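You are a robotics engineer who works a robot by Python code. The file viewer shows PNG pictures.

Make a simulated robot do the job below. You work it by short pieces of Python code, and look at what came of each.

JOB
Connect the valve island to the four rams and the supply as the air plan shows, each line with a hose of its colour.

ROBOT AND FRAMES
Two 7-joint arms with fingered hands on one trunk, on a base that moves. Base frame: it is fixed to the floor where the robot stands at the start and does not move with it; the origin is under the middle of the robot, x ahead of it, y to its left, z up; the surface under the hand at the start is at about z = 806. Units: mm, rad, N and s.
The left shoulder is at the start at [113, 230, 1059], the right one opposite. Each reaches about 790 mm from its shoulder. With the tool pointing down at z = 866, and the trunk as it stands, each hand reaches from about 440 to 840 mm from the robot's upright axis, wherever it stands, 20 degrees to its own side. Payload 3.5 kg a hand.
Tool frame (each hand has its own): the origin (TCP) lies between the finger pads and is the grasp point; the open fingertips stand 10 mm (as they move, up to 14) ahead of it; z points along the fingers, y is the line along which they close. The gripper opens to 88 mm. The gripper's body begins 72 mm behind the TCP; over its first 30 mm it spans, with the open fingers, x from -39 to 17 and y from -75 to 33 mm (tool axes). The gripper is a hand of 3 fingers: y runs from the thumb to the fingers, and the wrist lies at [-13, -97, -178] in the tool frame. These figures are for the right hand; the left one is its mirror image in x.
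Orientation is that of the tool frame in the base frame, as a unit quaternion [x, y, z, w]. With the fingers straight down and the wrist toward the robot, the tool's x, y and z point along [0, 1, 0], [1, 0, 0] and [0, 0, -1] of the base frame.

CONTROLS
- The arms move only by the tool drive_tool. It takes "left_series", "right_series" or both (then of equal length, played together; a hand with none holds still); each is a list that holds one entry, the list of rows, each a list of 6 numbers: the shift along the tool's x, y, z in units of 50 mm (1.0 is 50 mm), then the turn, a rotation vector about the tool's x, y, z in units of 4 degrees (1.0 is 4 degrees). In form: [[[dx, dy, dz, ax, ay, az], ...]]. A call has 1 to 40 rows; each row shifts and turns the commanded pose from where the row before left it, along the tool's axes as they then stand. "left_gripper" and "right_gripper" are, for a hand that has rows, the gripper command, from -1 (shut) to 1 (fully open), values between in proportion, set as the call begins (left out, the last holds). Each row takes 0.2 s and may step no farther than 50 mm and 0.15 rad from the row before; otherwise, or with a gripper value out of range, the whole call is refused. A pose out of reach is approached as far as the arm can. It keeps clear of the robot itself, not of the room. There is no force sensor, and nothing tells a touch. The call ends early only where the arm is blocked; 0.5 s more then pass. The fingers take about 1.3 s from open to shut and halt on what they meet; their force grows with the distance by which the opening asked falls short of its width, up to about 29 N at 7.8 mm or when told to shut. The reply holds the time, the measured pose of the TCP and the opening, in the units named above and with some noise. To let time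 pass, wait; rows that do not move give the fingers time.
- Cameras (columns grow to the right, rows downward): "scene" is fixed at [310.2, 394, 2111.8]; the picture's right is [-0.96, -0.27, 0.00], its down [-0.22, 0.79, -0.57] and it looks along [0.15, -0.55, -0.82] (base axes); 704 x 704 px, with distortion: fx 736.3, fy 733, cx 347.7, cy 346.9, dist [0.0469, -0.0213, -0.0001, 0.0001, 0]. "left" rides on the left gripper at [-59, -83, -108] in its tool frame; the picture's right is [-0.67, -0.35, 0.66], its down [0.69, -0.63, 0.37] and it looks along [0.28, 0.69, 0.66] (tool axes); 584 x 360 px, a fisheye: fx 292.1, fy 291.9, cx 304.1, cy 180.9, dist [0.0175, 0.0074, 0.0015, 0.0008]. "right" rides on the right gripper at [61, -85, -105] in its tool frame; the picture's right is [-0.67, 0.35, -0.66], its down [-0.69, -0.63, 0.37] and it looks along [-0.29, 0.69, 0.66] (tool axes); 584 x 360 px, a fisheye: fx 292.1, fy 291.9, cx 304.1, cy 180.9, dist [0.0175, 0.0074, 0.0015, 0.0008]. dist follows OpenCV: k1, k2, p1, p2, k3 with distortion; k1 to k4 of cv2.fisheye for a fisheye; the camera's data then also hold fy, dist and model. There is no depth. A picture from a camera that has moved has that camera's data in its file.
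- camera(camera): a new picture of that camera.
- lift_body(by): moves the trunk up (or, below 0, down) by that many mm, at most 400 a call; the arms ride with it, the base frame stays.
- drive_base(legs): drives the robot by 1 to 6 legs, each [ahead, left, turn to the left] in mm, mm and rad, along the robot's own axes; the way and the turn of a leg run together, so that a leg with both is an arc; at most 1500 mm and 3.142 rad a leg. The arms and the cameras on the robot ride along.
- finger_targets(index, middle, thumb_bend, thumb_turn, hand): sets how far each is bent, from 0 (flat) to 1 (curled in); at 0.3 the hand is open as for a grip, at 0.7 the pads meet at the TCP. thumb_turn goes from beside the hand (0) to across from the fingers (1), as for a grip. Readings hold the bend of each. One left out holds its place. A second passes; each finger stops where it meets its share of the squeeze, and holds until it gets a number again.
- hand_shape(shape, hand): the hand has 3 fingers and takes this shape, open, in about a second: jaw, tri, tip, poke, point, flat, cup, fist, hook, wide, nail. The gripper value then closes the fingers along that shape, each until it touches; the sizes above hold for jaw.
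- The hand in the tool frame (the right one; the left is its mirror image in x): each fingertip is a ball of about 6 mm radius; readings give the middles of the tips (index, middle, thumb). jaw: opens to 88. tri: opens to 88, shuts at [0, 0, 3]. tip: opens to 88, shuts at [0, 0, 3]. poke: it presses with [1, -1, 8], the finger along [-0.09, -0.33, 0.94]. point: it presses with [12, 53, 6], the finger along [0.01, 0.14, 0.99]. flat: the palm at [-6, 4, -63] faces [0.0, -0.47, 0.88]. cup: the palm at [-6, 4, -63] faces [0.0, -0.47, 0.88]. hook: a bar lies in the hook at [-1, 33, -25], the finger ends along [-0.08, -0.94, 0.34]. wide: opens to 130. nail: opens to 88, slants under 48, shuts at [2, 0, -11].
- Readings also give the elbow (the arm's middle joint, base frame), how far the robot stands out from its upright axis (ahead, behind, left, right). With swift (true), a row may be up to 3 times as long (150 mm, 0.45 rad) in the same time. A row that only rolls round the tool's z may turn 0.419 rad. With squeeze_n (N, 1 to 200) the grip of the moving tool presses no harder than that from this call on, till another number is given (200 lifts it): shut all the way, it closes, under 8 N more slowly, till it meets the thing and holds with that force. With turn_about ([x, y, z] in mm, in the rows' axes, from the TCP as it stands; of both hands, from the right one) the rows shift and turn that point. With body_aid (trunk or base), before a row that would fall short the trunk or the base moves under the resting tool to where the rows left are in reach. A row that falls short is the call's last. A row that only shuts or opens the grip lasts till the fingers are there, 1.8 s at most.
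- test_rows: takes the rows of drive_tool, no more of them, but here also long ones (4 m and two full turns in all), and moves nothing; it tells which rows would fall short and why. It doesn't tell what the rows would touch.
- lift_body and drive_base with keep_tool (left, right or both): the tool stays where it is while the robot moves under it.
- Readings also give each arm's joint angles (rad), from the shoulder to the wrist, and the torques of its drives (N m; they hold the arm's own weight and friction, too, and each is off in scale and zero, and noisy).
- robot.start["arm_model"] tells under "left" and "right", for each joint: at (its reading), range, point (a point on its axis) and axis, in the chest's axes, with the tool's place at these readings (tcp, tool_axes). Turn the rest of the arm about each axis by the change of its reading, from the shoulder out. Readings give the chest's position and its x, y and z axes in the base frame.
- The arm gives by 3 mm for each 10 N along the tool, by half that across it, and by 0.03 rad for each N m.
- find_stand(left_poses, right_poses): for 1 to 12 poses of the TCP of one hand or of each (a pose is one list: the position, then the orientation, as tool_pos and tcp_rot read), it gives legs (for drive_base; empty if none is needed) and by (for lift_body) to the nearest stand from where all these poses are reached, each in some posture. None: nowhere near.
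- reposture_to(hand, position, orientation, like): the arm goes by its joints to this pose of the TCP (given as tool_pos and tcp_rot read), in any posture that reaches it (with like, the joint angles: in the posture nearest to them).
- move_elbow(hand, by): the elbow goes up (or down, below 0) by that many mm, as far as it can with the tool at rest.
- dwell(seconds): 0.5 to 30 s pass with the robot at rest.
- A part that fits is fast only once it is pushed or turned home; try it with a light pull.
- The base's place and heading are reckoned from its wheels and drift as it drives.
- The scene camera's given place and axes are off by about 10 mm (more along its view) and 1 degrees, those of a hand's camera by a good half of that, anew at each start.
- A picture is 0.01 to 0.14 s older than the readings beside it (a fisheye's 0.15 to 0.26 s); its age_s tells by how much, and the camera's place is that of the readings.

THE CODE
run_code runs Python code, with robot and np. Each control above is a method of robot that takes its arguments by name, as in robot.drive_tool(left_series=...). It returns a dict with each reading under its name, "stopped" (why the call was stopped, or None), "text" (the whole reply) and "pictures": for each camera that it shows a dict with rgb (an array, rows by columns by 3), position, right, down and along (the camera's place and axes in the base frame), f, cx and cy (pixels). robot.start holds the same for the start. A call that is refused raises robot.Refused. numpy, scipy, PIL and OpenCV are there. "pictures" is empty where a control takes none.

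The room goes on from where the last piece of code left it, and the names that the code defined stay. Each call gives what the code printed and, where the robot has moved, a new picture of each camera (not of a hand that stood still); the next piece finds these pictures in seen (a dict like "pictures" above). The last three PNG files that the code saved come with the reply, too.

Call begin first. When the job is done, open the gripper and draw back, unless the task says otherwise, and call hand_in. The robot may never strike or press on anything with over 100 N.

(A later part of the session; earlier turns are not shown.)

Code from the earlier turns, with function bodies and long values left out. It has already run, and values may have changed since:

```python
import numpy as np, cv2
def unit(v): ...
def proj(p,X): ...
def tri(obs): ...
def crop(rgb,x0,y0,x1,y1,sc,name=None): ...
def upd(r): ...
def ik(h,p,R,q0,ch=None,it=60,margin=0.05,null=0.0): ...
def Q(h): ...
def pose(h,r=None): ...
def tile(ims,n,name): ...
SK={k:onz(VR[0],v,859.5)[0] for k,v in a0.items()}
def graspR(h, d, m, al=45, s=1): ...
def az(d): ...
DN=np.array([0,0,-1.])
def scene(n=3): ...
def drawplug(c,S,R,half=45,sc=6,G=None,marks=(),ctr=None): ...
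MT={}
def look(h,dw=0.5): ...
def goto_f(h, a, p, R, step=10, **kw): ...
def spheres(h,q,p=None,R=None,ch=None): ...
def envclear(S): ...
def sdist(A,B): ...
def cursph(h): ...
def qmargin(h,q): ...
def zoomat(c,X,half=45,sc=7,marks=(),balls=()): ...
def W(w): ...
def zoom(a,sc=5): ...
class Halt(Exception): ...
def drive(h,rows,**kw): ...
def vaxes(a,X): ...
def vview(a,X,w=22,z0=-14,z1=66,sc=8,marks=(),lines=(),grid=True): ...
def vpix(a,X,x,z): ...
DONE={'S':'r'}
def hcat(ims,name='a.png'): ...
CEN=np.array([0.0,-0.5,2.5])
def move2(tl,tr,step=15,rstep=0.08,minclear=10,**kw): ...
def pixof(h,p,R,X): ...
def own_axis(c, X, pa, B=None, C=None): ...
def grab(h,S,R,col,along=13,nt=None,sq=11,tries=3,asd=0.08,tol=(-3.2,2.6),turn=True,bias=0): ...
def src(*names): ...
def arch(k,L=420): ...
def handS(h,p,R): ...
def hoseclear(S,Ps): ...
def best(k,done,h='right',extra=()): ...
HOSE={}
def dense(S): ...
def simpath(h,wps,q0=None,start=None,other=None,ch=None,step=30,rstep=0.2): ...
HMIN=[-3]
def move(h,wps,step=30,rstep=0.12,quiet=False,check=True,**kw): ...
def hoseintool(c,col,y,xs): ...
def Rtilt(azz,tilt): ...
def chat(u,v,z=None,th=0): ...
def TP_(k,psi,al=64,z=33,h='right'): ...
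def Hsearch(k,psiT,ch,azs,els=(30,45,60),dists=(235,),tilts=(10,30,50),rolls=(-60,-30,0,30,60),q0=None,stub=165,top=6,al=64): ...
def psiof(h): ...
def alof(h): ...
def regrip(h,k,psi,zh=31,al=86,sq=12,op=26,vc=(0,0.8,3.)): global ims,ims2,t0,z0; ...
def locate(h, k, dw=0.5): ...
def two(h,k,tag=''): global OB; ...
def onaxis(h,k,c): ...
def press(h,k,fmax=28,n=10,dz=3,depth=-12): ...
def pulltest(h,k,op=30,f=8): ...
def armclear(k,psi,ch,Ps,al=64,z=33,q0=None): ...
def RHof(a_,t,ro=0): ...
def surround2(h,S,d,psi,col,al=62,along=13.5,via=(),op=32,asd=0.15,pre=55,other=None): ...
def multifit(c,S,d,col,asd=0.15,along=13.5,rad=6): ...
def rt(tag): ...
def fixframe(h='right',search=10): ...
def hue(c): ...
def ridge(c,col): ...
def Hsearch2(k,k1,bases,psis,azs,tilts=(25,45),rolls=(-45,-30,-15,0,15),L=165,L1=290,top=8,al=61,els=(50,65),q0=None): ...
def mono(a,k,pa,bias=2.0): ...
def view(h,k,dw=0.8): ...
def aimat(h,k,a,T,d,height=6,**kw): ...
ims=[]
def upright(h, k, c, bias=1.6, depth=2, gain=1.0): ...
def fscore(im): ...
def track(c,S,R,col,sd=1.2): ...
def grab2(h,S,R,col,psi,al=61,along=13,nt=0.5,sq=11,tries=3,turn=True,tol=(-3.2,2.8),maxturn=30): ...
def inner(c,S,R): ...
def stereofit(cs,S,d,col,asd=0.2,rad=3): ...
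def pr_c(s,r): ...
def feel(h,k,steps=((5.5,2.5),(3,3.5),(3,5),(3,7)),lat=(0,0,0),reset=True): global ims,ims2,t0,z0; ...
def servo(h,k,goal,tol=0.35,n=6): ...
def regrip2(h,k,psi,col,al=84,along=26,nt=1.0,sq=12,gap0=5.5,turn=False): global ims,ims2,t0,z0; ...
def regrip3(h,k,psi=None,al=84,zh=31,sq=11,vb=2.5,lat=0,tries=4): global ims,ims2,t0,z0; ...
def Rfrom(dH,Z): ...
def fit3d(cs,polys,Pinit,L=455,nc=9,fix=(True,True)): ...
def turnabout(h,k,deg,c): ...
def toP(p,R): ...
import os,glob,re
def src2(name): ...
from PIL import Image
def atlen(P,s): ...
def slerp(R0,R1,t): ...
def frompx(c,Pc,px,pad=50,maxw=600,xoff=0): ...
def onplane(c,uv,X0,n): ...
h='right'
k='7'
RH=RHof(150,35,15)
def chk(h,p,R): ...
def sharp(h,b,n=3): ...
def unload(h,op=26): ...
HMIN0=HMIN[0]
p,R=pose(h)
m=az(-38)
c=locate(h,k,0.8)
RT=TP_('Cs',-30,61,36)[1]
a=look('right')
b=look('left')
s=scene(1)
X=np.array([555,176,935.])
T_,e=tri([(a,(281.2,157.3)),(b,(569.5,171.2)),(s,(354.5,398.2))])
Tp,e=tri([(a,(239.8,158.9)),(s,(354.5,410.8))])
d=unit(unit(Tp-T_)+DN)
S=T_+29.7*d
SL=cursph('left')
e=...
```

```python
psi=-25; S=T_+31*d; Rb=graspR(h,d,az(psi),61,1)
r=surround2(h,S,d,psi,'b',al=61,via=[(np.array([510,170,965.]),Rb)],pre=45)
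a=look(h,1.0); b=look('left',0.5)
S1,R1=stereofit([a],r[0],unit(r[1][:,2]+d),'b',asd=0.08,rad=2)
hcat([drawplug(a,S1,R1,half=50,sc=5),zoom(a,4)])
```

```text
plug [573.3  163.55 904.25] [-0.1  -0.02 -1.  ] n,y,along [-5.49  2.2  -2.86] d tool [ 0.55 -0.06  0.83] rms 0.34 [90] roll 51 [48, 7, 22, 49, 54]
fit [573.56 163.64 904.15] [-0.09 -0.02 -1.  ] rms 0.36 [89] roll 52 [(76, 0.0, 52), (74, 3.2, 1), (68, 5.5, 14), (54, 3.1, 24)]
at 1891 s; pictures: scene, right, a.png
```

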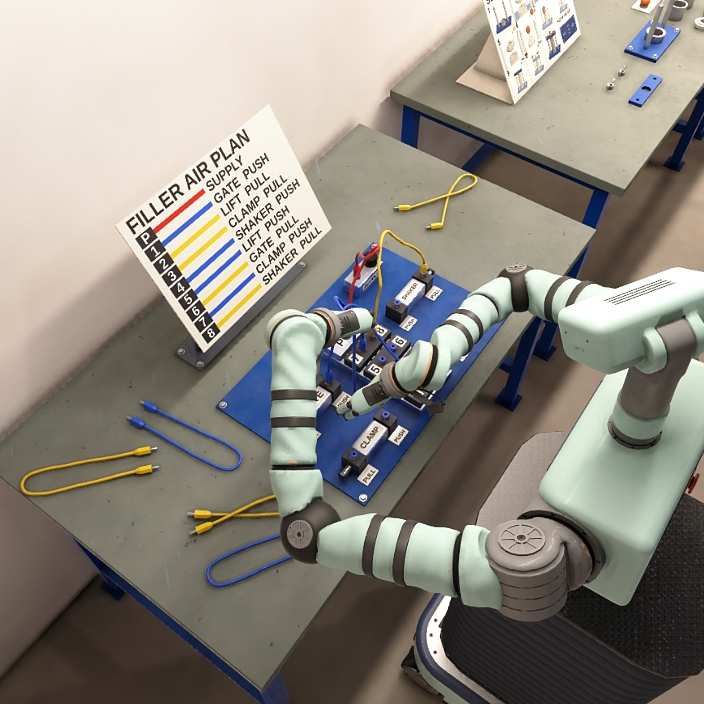

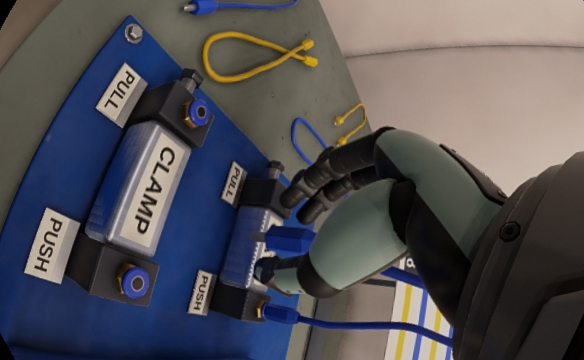

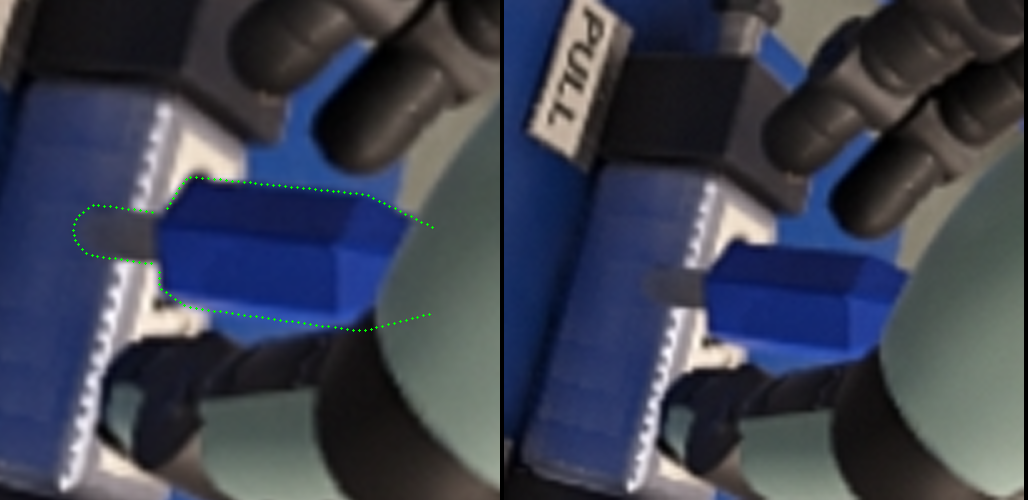

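```python
S1b=0.5*(S1+S); 
try: c=grab2(h,S1,R1,'b',psi,nt=1.0,tol=(-1.8,2.5),tries=4)
except Halt as e: print('halt',e)
```

```text
turn -22
halt sim: {'err': 0.0, 'margin': 0.61, 'env': 66.86, 'other': 7.09, 'hose': 89.92, 'q': array([ 1.21,  0.61, -1.09,  1.84,  1.27, -1.18,  0.11])}
at 1892 s; pictures: scene
```

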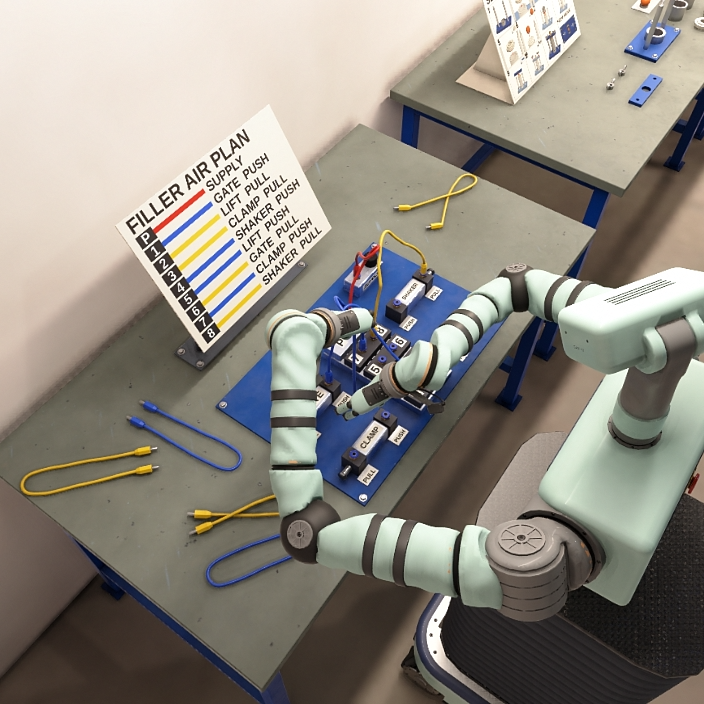

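```python
d1=unit(R1[:,2]+d); Rb=graspR(h,d1,az(-62),61,1); c=look(h)
w=simpath(h,[(S1-13*d1-Rb@CEN,Rb)]); print(w)
goto_f(h,c,S1b-13*d1-Rb@CEN,Rb,step=4,rstep=0.06)
a2=look(h,1.0)
S2,R2=stereofit([a2,a],S1b,d1,'b',asd=0.1,rad=2)
hcat([drawplug(a2,S2,R2,half=50,sc=5),drawplug(a,S2,R2,half=50,sc=5),zoom(a2,4)])
```

```text
{'err': 0.0, 'margin': 0.61, 'env': 69.92, 'other': 57.67, 'hose': 88.61, 'q': array([ 1.24,  0.26, -1.11,  1.7 ,  1.15, -2.22,  1.52])}
right at [571.56 165.27 921.1 ] err [-0.3   0.78  2.26] rot 0.5 w 31.3 margin 0.55
fit [572.48 163.37 906.22] [-0.01  0.01 -1.  ] rms 0.28 [100, 62] roll 30 [(142, 0.0, 30), (122, -0.5, 37), (105, -2.1, 45)]
at 1896 s; pictures: scene, right, a.png
```

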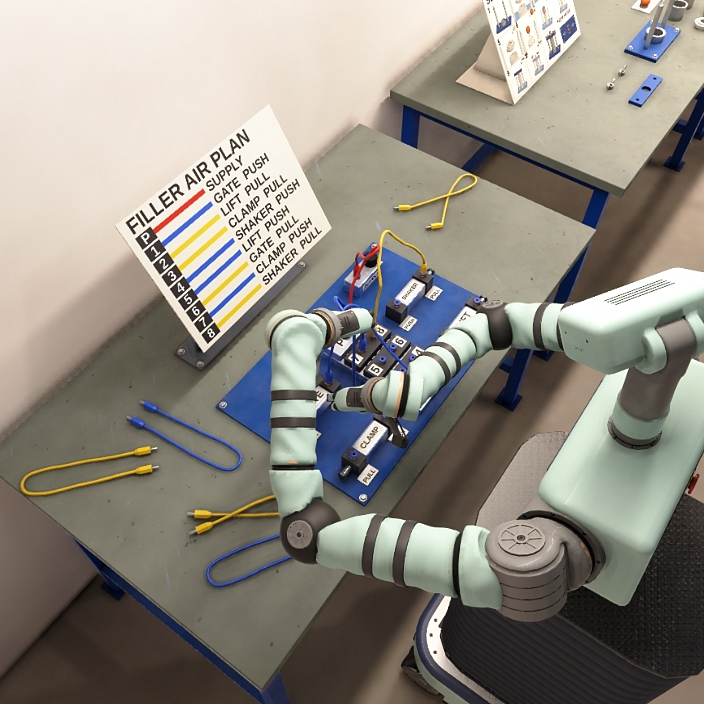

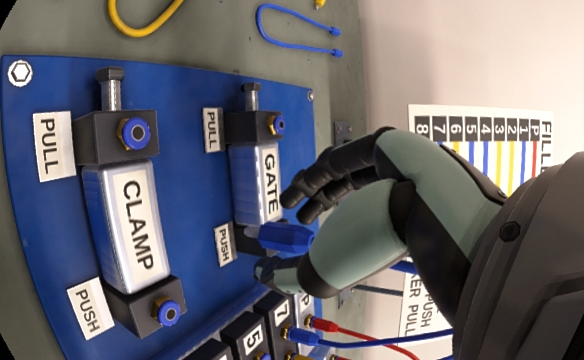

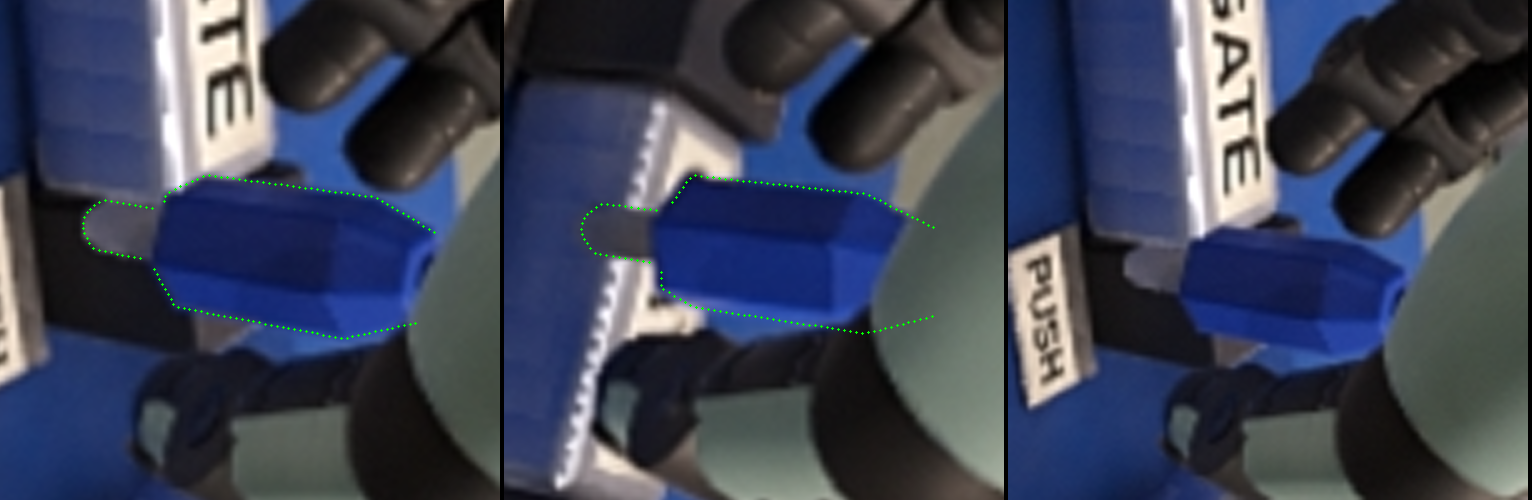

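```python
t=open('lib49.py').read(); m_=re.search(r'^def grab2\(.*?(?=^\S)',t+'\nX',flags=re.S|re.M).group(0)
m_=m_.replace("maxturn=30):","maxturn=30,rmax=0.27):").replace("im['rms']>0.27","im['rms']>rmax")
open('lib56.py','w').write(m_); exec(m_)
try: c=grab2(h,S2,R2,'b',-62,nt=1.0,tol=(-1.8,2.5),tries=4,turn=False,rmax=0.36)
except Halt as e: print('halt',e)
```

```text
n,y,along [-0.06  1.03 -0.41] rms 0.20 [127] d [ 0.5  -0.01  0.87] roll 31
 n,y,along [ 0.6  -0.02 -0.05] rms 0.21 [128] d [ 0.5  -0.02  0.86] roll 31
closed [  8.1   6.6   4.1  -7.6   8.    2.6   0.4 -12.7   3.2] diff -1.4
firm [  8.1   6.6   4.1  -7.    7.9   4.6  -1.1 -12.7   1.5]
at 1904 s; pictures: scene, right, a.png
```

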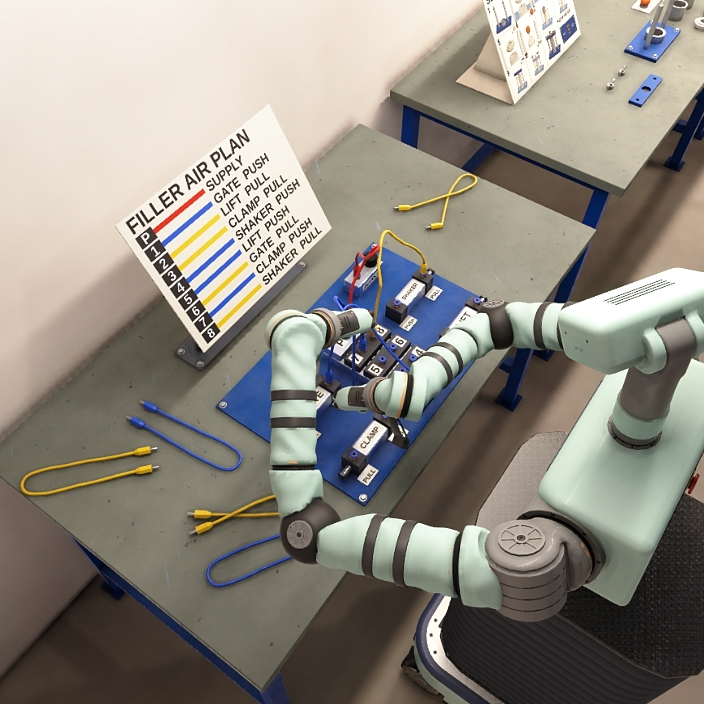

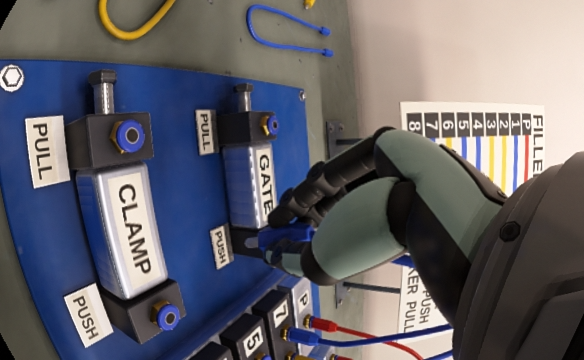

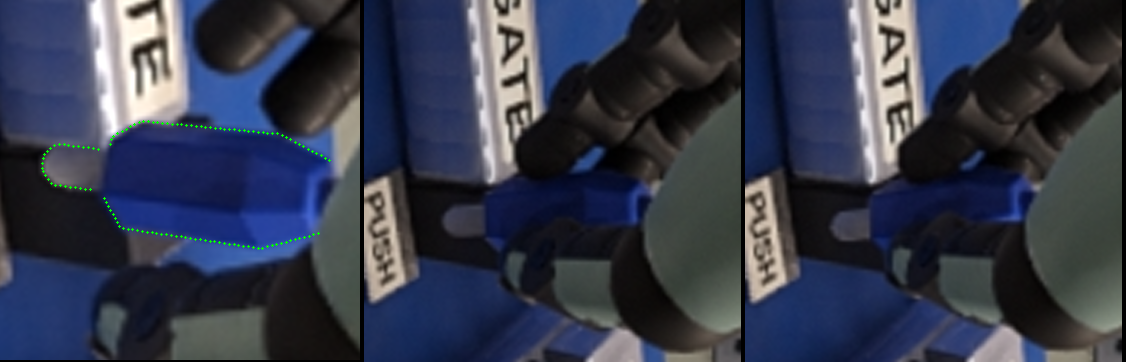

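```python
k='Cs'
def Hscan(k,psis,pHs,RHs,top=8,stub=True):
    out=[]; Ps=list(HOSE.values())
    for psiT in psis:
        pT,RT=TP_(k,psiT,61,30); qT=ik('right',pT,RT,Q('right'),it=60,null=0.2)[0]; ST_=spheres('right',qT,pT,RT)
        pR,RR=TP_(k,psiT,84,31); qR=ik('right',pR,RR,qT,it=60,null=0.2)[0]; SR_=spheres('right',qR,pR,RR)
        print('psi',psiT,'margins %.2f %.2f hoses %.0f %.0f'%(qmargin('right',qT),qmargin('right',qR),hoseclear(dense(ST_),Ps),hoseclear(dense(SR_),Ps)))
        for pH in pHs:
            for RH_ in RHs:
                pH=np.array(pH,float); R_=RHof(*RH_); q,e,er=ik('left',pH,R_,Q('left'),it=50,null=0.2)
                if e>2: continue
                S_=spheres('left',q,pH,R_); c1=sdist(S_,ST_); c2=sdist(S_,SR_); hc=hoseclear(dense(S_),Ps); m=qmargin('left',q)
                out.append((min(c1,40)/40+min(c2,30)/30+min(m,0.3)/0.3+min(hc,25)/25,psiT,pH,RH_,'m %.2f other %.0f %.0f hose %.0f D %.0f'%(m,c1,c2,hc,np.linalg.norm(pH-SK[k]-[0,0,30])),pixof('left',pH,R_,SK[k]+[0,0,10]).round(0)))
    out.sort(key=lambda x:-x[0])
    for o in out[:top]: print('%.2f'%o[0],*o[1:])
Hscan(k,(-60,-45,-30),[(600,110,1015),(590,130,1020),(610,100,1005),(590,90,1020),(615,120,1005)],[(150,35,15),(170,35,15),(170,45,20),(190,35,10)],top=12)
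```

```text
psi -60 margins 0.51 0.45 hoses 77 76
psi -45 margins 0.42 0.45 hoses 72 70
psi -30 margins 0.37 0.49 hoses 67 64
4.00 -60 [ 600.  110. 1015.] (150, 35, 15) m 0.74 other 65 37 hose 55 D 145 [508. 116.]
4.00 -60 [ 600.  110. 1015.] (170, 35, 15) m 0.71 other 63 37 hose 62 D 145 [535. 121.]
4.00 -60 [ 590.  130. 1020.] (150, 35, 15) m 0.70 other 58 32 hose 75 D 146 [493. 134.]
4.00 -60 [ 590.  130. 1020.] (170, 35, 15) m 0.65 other 58 37 hose 77 D 146 [515. 130.]
4.00 -60 [ 590.  130. 1020.] (170, 45, 20) m 0.60 other 47 30 hose 79 D 146 [523.  98.]
4.00 -60 [ 610.  100. 1005.] (150, 35, 15) m 0.76 other 71 43 hose 41 D 143 [509.  98.]
4.00 -60 [ 610.  100. 1005.] (170, 35, 15) m 0.77 other 57 41 hose 48 D 143 [543. 107.]
4.00 -60 [ 610.  100. 1005.] (170, 45, 20) m 0.73 other 57 32 hose 46 D 143 [543.  66.]
4.00 -60 [ 590.   90. 1020.] (150, 35, 15) m 0.78 other 63 30 hose 56 D 148 [534. 128.]
4.00 -60 [ 590.   90. 1020.] (170, 35, 15) m 0.69 other 45 30 hose 63 D 148 [559. 145.]
4.00 -60 [ 615.  120. 1005.] (150, 35, 15) m 0.72 other 73 49 hose 50 D 145 [488.  96.]
4.00 -60 [ 615.  120. 1005.] (170, 35, 15) m 0.77 other 73 48 hose 50 D 145 [520.  94.]
at 1904 s; pictures: none, as the robot has not moved
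```

```python
psiT=-55; pT,RT=TP_(k,psiT,61,38); RH=RHof(160,35,15)
move2(((600,120,1050),RH),(pT+[5,5,18],RT),step=8,rstep=0.05)
move2(((595,125,1020),RH),(pT,RT),step=6)
a=view('right',k); b=view('left',k); print(a['tips'].ravel())
hcat([vview(a,SK[k],z1=60,z0=-10,w=18,sc=10),vview(b,SK[k],z1=60,z0=-10,w=18,sc=10)]); print(vaxes(a,SK[k]),vaxes(b,SK[k]))
```

```text
move2 clear 64 64 [-0.39 -1.4  -0.5 ] [ 0.09 -1.43 -1.06]
move2 clear 58 45 [1.83 1.96 0.1 ] [0.03 2.55 0.04]
[  7.8   4.4   3.2  -7.7   8.    3.3  -1.1 -12.7   1.5]
(array([-0.3 , -0.95, -0.  ]), array([ 0.95, -0.3 ,  0.  ])) (array([-0.99,  0.12,  0.  ]), array([-0.12, -0.99,  0.  ]))
at 1909 s; pictures: scene, right, left, a.png
```

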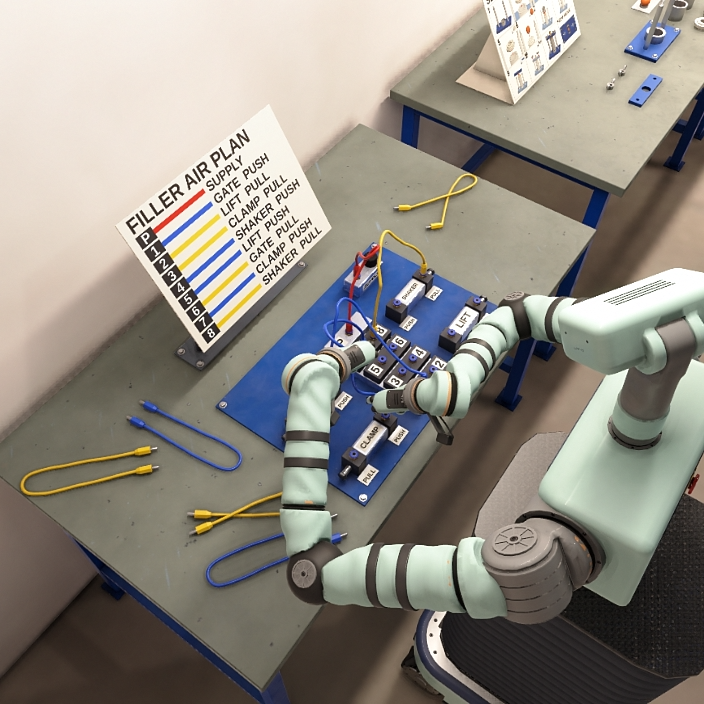

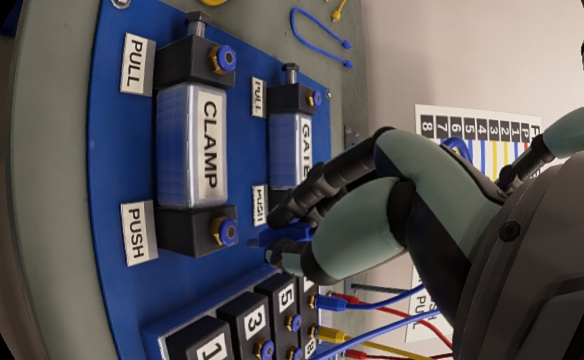

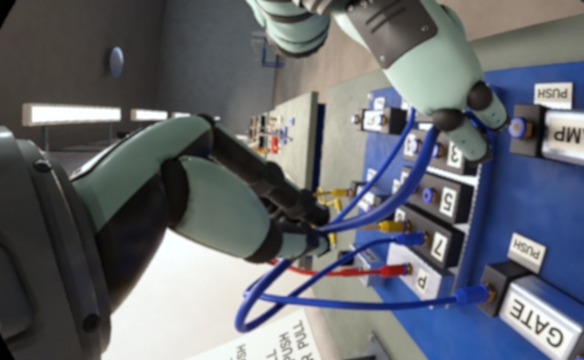

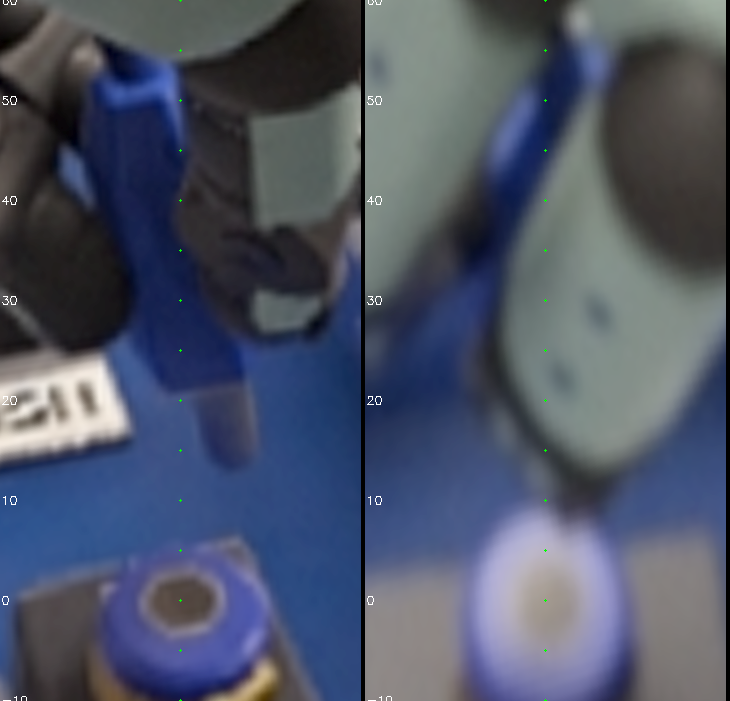

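```python
T,d=mono(a,k,(5.0,16.0,-4.5,53.0),bias=2.0); print(T-SK[k],d)
aimat(h,k,a,T,d,7)
a=view('right',k); b=view('left',k); print(a['tips'].ravel()); b2=sharp('left',b,2)
hcat([vview(a,SK[k],z1=56,z0=-10,w=14,sc=11),vview(b2,SK[k],z1=56,z0=-10,w=14,sc=11)]); print(vaxes(a,SK[k]),vaxes(b,SK[k]))
```

```text
mono tip [ 0.16 -6.04 12.11] d [ 0.04 -0.26 -0.97] centre off plane 1.6
[-1.36 -5.49 13.29] [ 0.04 -0.26 -0.97]
[  7.8   4.4   3.2  -7.7   8.    3.3  -0.9 -10.3   1.8]
(array([-0.15, -0.99, -0.  ]), array([ 0.99, -0.15,  0.  ])) (array([-0.99,  0.12,  0.  ]), array([-0.12, -0.99,  0.  ]))
at 1913 s; pictures: scene, right, a.png
```

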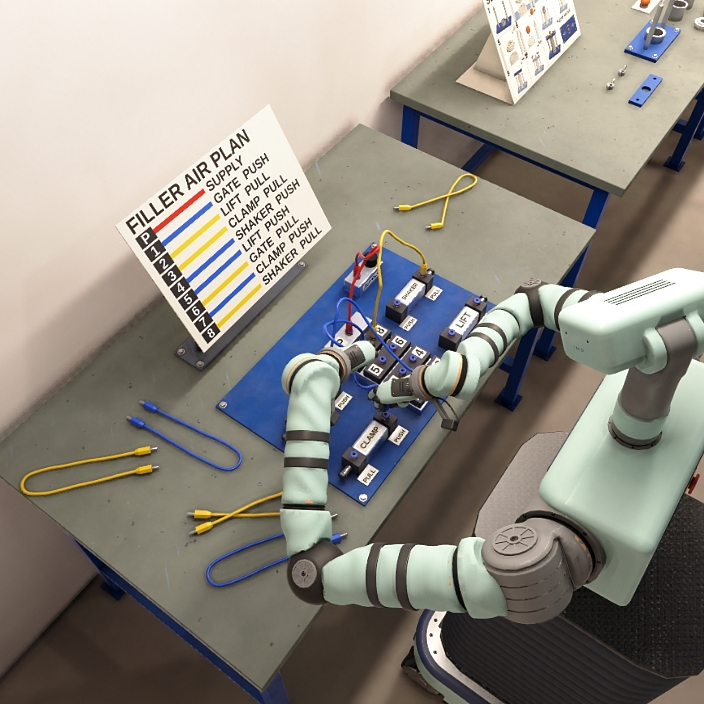

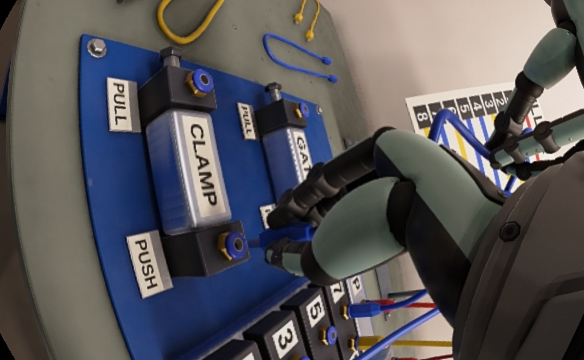

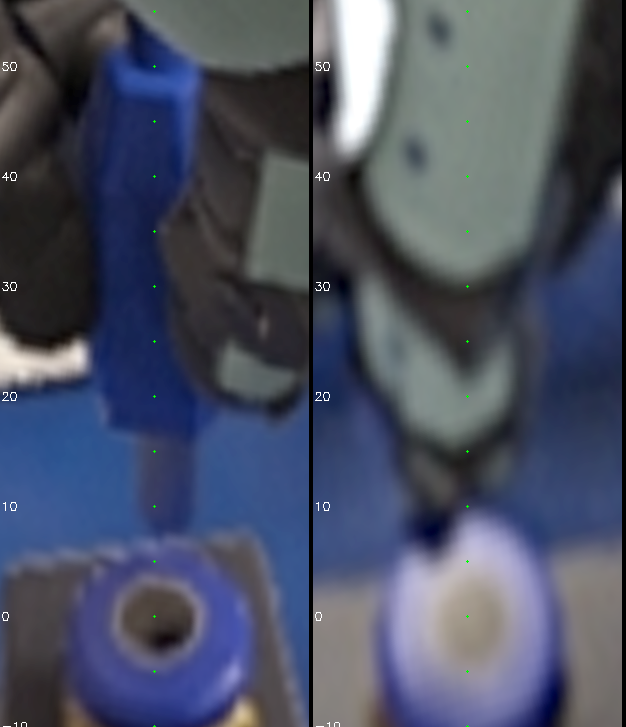

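```python
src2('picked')
B,e=tri([(a,vpix(a,SK[k],1.0,10.0)),(b,vpix(b,SK[k],-3.0,9.5))]); print(B-SK[k],e)
T,d=own_axis(a,SK[k],(1.0,10.0,0.3,50.8),B=B)
```

```text
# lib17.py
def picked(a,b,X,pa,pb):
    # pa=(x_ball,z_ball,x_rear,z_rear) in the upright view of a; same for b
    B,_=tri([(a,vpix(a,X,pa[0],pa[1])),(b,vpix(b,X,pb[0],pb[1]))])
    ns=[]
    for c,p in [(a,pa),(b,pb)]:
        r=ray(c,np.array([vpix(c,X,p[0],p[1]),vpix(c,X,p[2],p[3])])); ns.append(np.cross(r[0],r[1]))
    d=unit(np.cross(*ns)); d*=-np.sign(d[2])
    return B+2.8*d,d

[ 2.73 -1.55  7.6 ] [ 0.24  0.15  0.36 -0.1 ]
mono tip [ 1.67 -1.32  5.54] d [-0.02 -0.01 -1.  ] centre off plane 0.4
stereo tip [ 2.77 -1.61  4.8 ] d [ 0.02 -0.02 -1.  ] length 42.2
at 1913 s; pictures: none, as the robot has not moved
```

```python
c=servo(h,k,a['fp']+[-2.4,1.2,1.0]); b=view('left',k); i0=[vview(c,SK[k],z1=30,z0=-10,w=12,sc=12),vview(sharp('left',b,1),SK[k],z1=30,z0=-10,w=12,sc=12)]; hcat(i0,'b.png')
c,F=feel(h,k)
```

```text
servo 2 [0.24 0.15 0.5 ]
dp [ 0.96 -0.28 -6.  ] F [ 0.6  0.2 -0.5] [  4.4   8.  -10.3]
dp [ 0.19 -1.1  -7.8 ] F [ 0.6  0.3 -0.2] [  4.4   8.  -10.3]
dp [  0.02  -0.63 -11.  ] F [0.5 1.  1.3] [  4.4   8.  -10.3]
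dp [ -1.68   0.23 -13.2 ] F [0.2 0.7 5. ] [  4.4   8.  -10.3]
at 1922 s; pictures: scene, right, b.png, a.png
```

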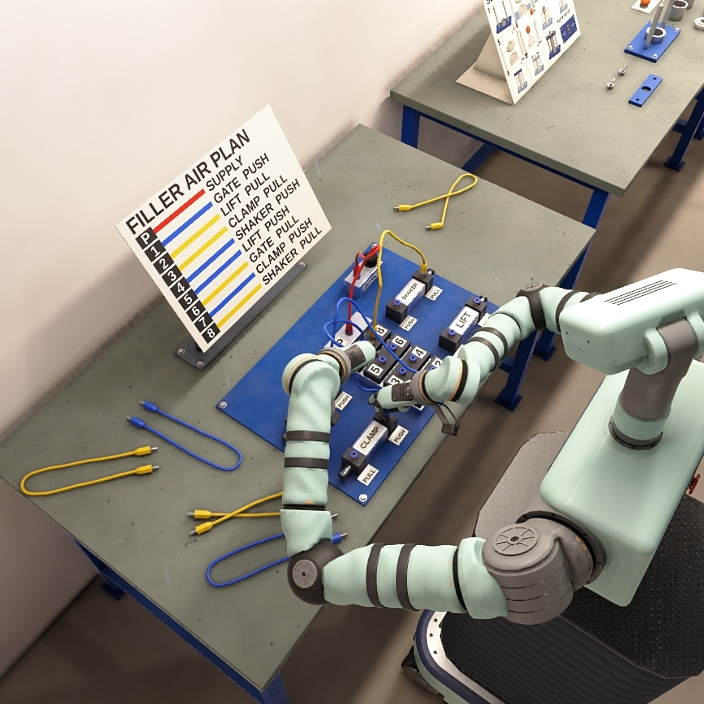

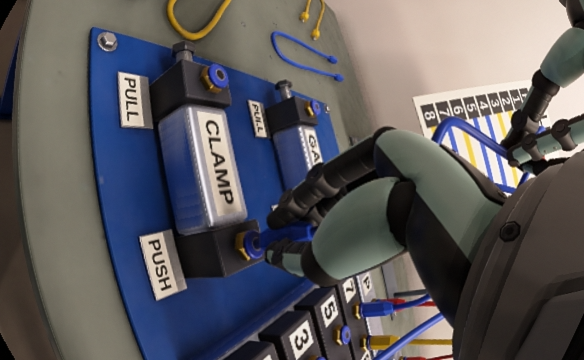

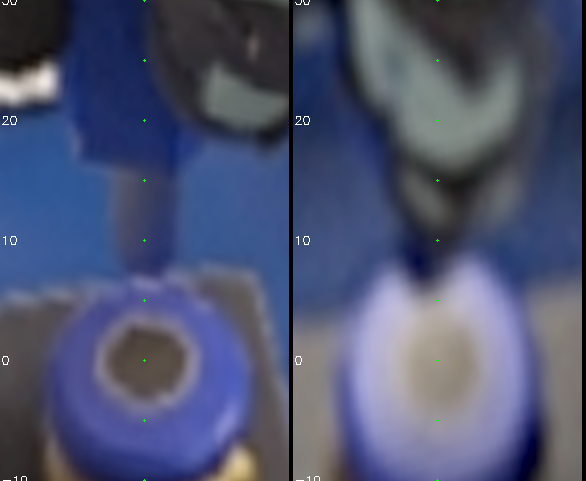

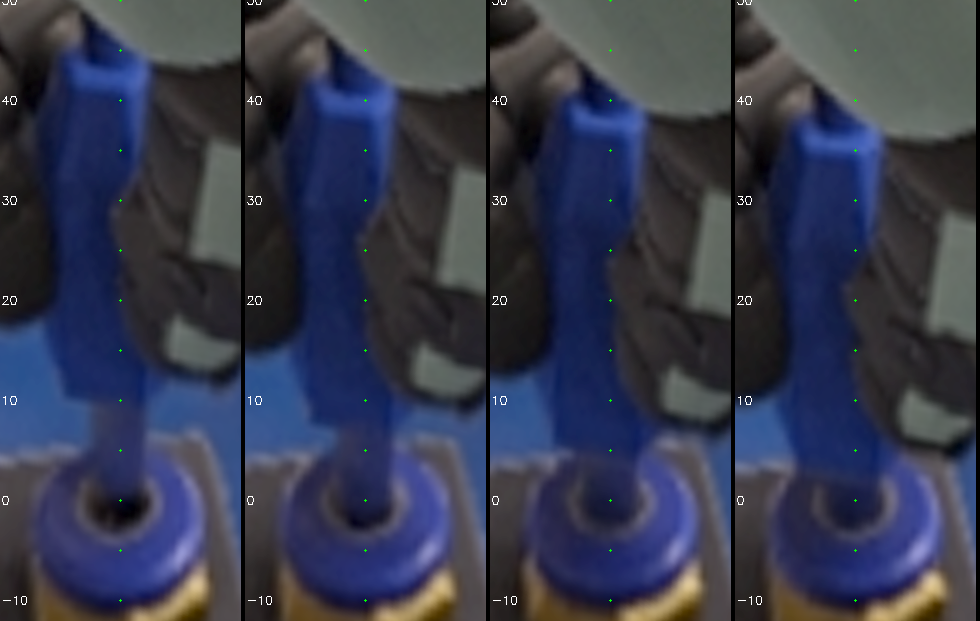

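```python
c,F=feel(h,k,steps=((2.5,7.5),(2,8),(2,8)),lat=(0.3,-0.5,0),reset=False)
```

```text
dp [ -0.6   -0.97 -15.9 ] F [0.8 1.3 3.8] [  4.4   8.  -10.3]
dp [ -0.33   0.31 -15.4 ] F [0.5 0.6 6.1] [  4.4   8.  -10.3]
dp [ -0.56   0.65 -17.3 ] F [0.6 0.4 8.5] [  4.4   8.  -10.7]
at 1925 s; pictures: scene, right, a.png
```

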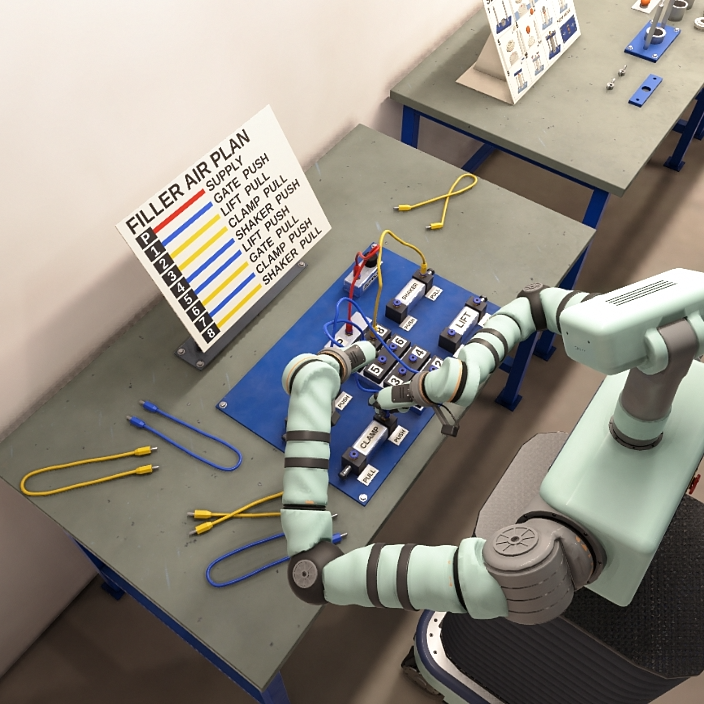

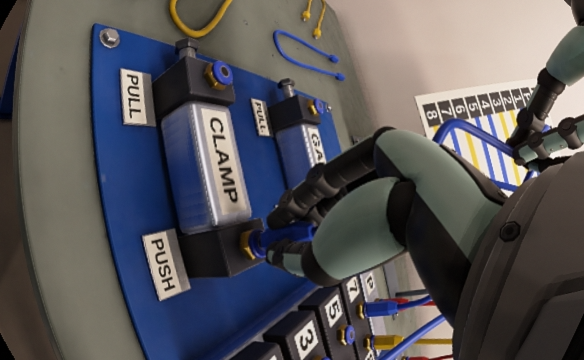

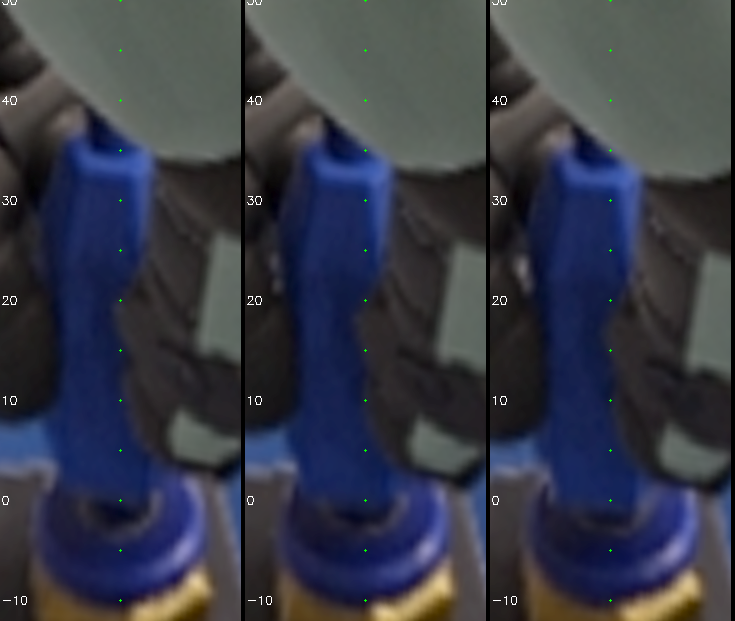

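```python
c=unload(h); i0=vview(c,SK[k],z1=48,w=16,sc=6); SL=cursph('left')
for ps,al in [(-55,84),(-60,84),(-50,84),(-55,80)]:
    p_,R_=TP_(k,ps,al,31); q=ik('right',p_,R_,Q('right'),it=40,null=0.1)[0]; S_=spheres('right',q,p_,R_)
    print(ps,al,'m %.2f other %.0f'%(qmargin('right',q),sdist(S_,SL)))
c,F=regrip3(h,k,-57,al=84,zh=31,sq=12,vb=2.3); tile([i0]+ims,len(ims)+1,'a.png')
```

```text
-55 84 m 0.45 other 37
-60 84 m 0.45 other 39
-50 84 m 0.45 other 35
-55 80 m 0.45 other 41
shut dp [-0.05 -0.44  1.4 ] F [ 0.8 -0.4  4. ] [  8.    4.8   3.   -8.    5.4   3.5  -0.3 -10.8   3.1]
at 1933 s; pictures: scene, right, a.png
```

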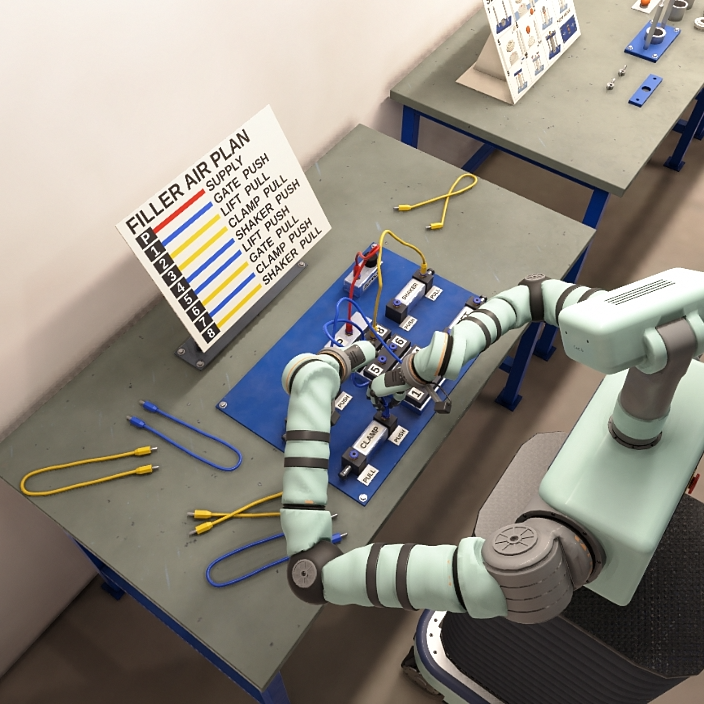

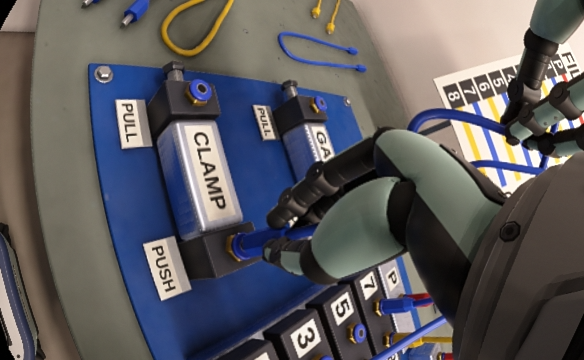

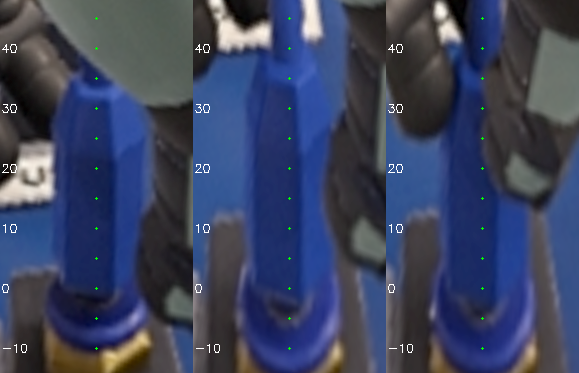

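```python
c,F=press(h,k,fmax=20); c,F=pulltest(h,k); tile(ims,len(ims),'a.png')
```

```text
press ['0.8/10N(3,-1)', '-1.1/15N(2,-0)', '-1.7/20N(1,-0)', '-4.9/18N(0,-0)', '-5.2/23N(-0,0)']
pressed dp [ 0.65  0.56 -5.2 ] F [ 0.2  0.9 22.8] [  7.9   4.2   3.1  -6.    3.7   3.9   0.2 -11.8   3.1]
pull ['-4.6N', '2.4/-3.5N', '3.7/-4.2N', '8.1/-2.5N']
pull dp [-0.33  0.31  4.6 ] F [-1.1 -0.7 -2.8] [ 6.8 -1.6  2.5 -7.1 -0.7  2.7  0.9 -8.2  2.6]
open dp [-0.55  0.33  3.5 ] F [-0.   0.3 -0.9] [  7.9  21.    3.6  -7.7  20.2   3.1   0.1 -22.6   2.1]
at 1948 s; pictures: scene, right, a.png
```

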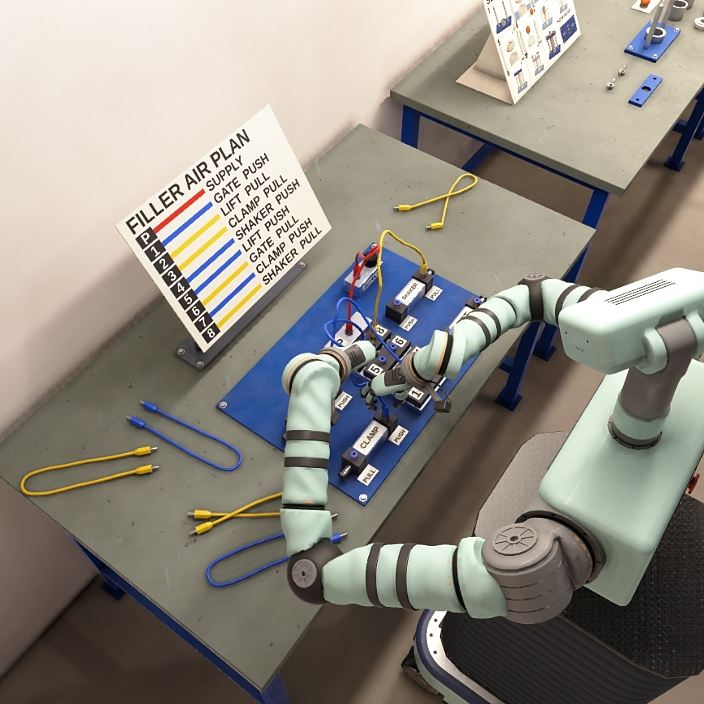

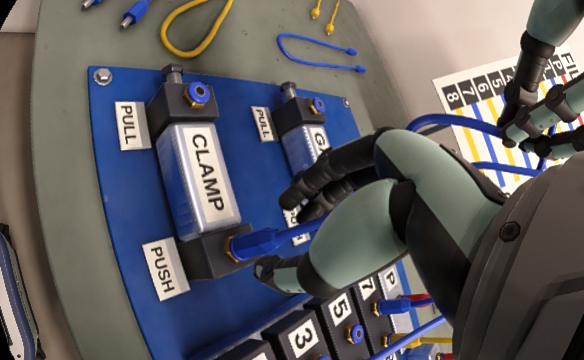

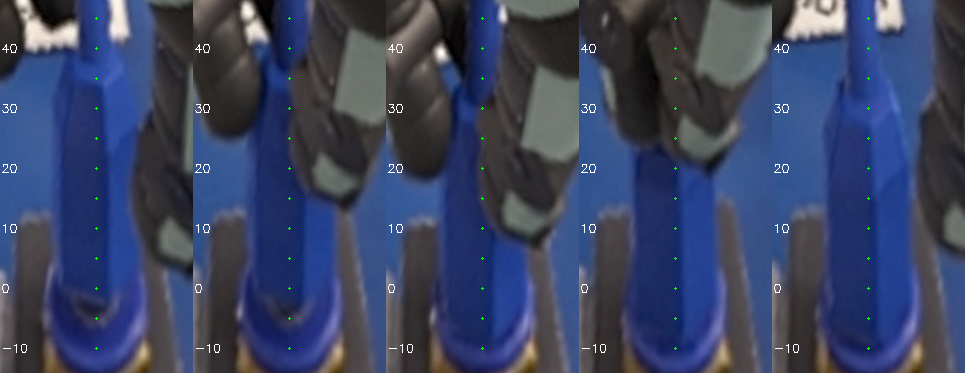

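```python
p,R=pose(h); m=az(-57); RL=graspR(h,DN,az(-50),45,1)
move(h,[(p+[0,0,6]-22*m,R),(SK[k]+[-38,30,40],slerp(R,RL,0.7)),(SK[k]+[-45,15,22],RL)],step=8)
c=locate(h,k,0.8); print(c['position']-SK[k]); hcat([vview(c,SK[kk],z1=40,z0=-16,w=13,sc=11) for kk in ('Cs','7','Gs')])
```

```text
right at [483.92 132.4  883.7 ] err [1.79 0.02 2.33] rot 0.4 w 29.6 margin 0.26
[-188.04   57.36   66.82]
at 1951 s; pictures: scene, right, a.png
```

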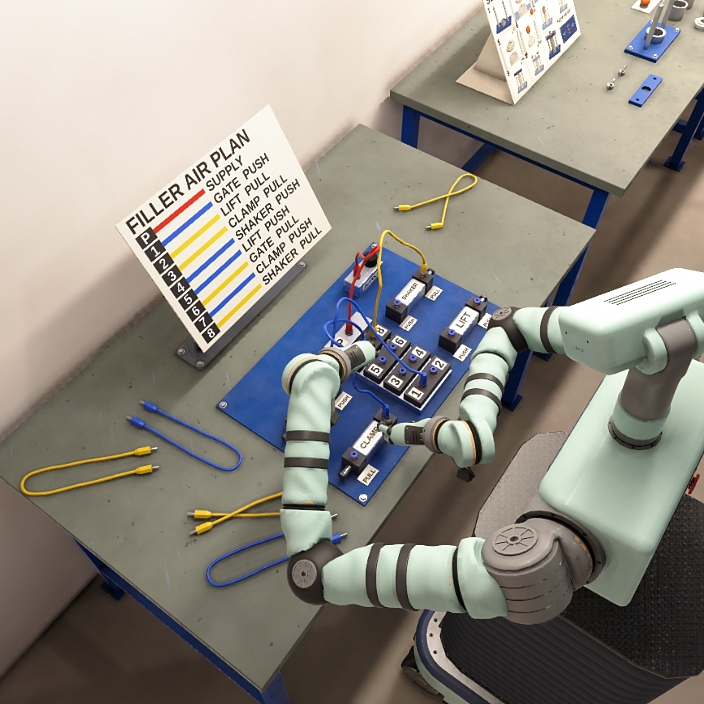

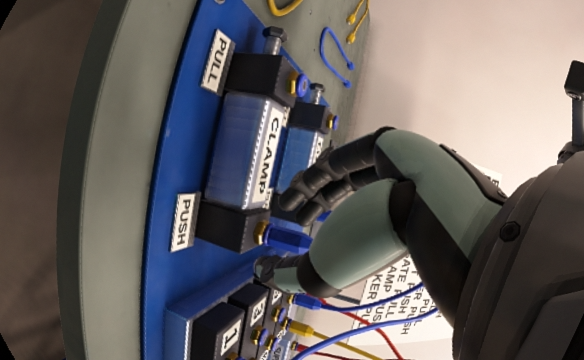

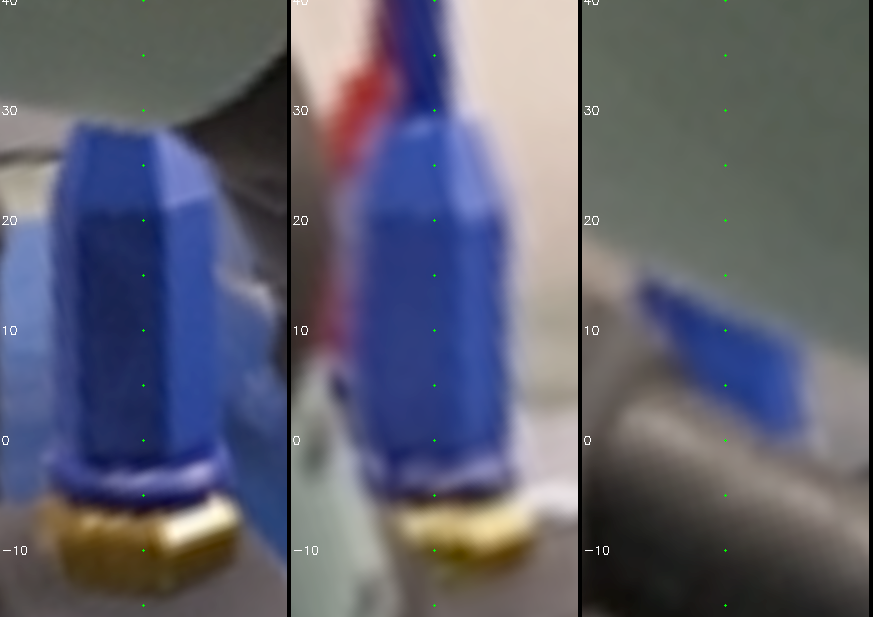

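```python
DONE['Cs']='b'
RT=graspR('right',DN,az(-30),61,1)
move('right',[(np.array([480,120,930.]),slerp(RL,RT,0.5)),(np.array([500,60,1010.]),RT)],step=15)
move('left',[(np.array([580,120,1032.]),RH)],step=6)
drive('left',[[0]*6]*2,grip=W(36),squeeze_n=200); upd(robot.dwell(seconds=1.0))
p,R=pose('left'); move('left',[(p-45*R[:,2],R),(p-45*R[:,2]+[0,90,50],R)],step=12)
upd(robot.dwell(seconds=1.5)); a=look('right'); b=look('left'); s=scene(1)
crop(s['rgb'],280,240,460,450,5,'a.png')
```

```text
right at [ 499.34   59.63 1009.5 ] err [-0.66 -0.37 -0.5 ] rot 0.2 w 29.6 margin 0.07
left at [ 581.09  120.81 1031.  ] err [ 1.09  0.81 -1.  ] rot 0.5 w 0.1 margin 0.71
left at [ 560.96  229.91 1118.2 ] err [-0.69 -0.76  1.93] rot 0.0 w 34.7 margin 0.49
at 1964 s; pictures: scene, right, left, a.png
```

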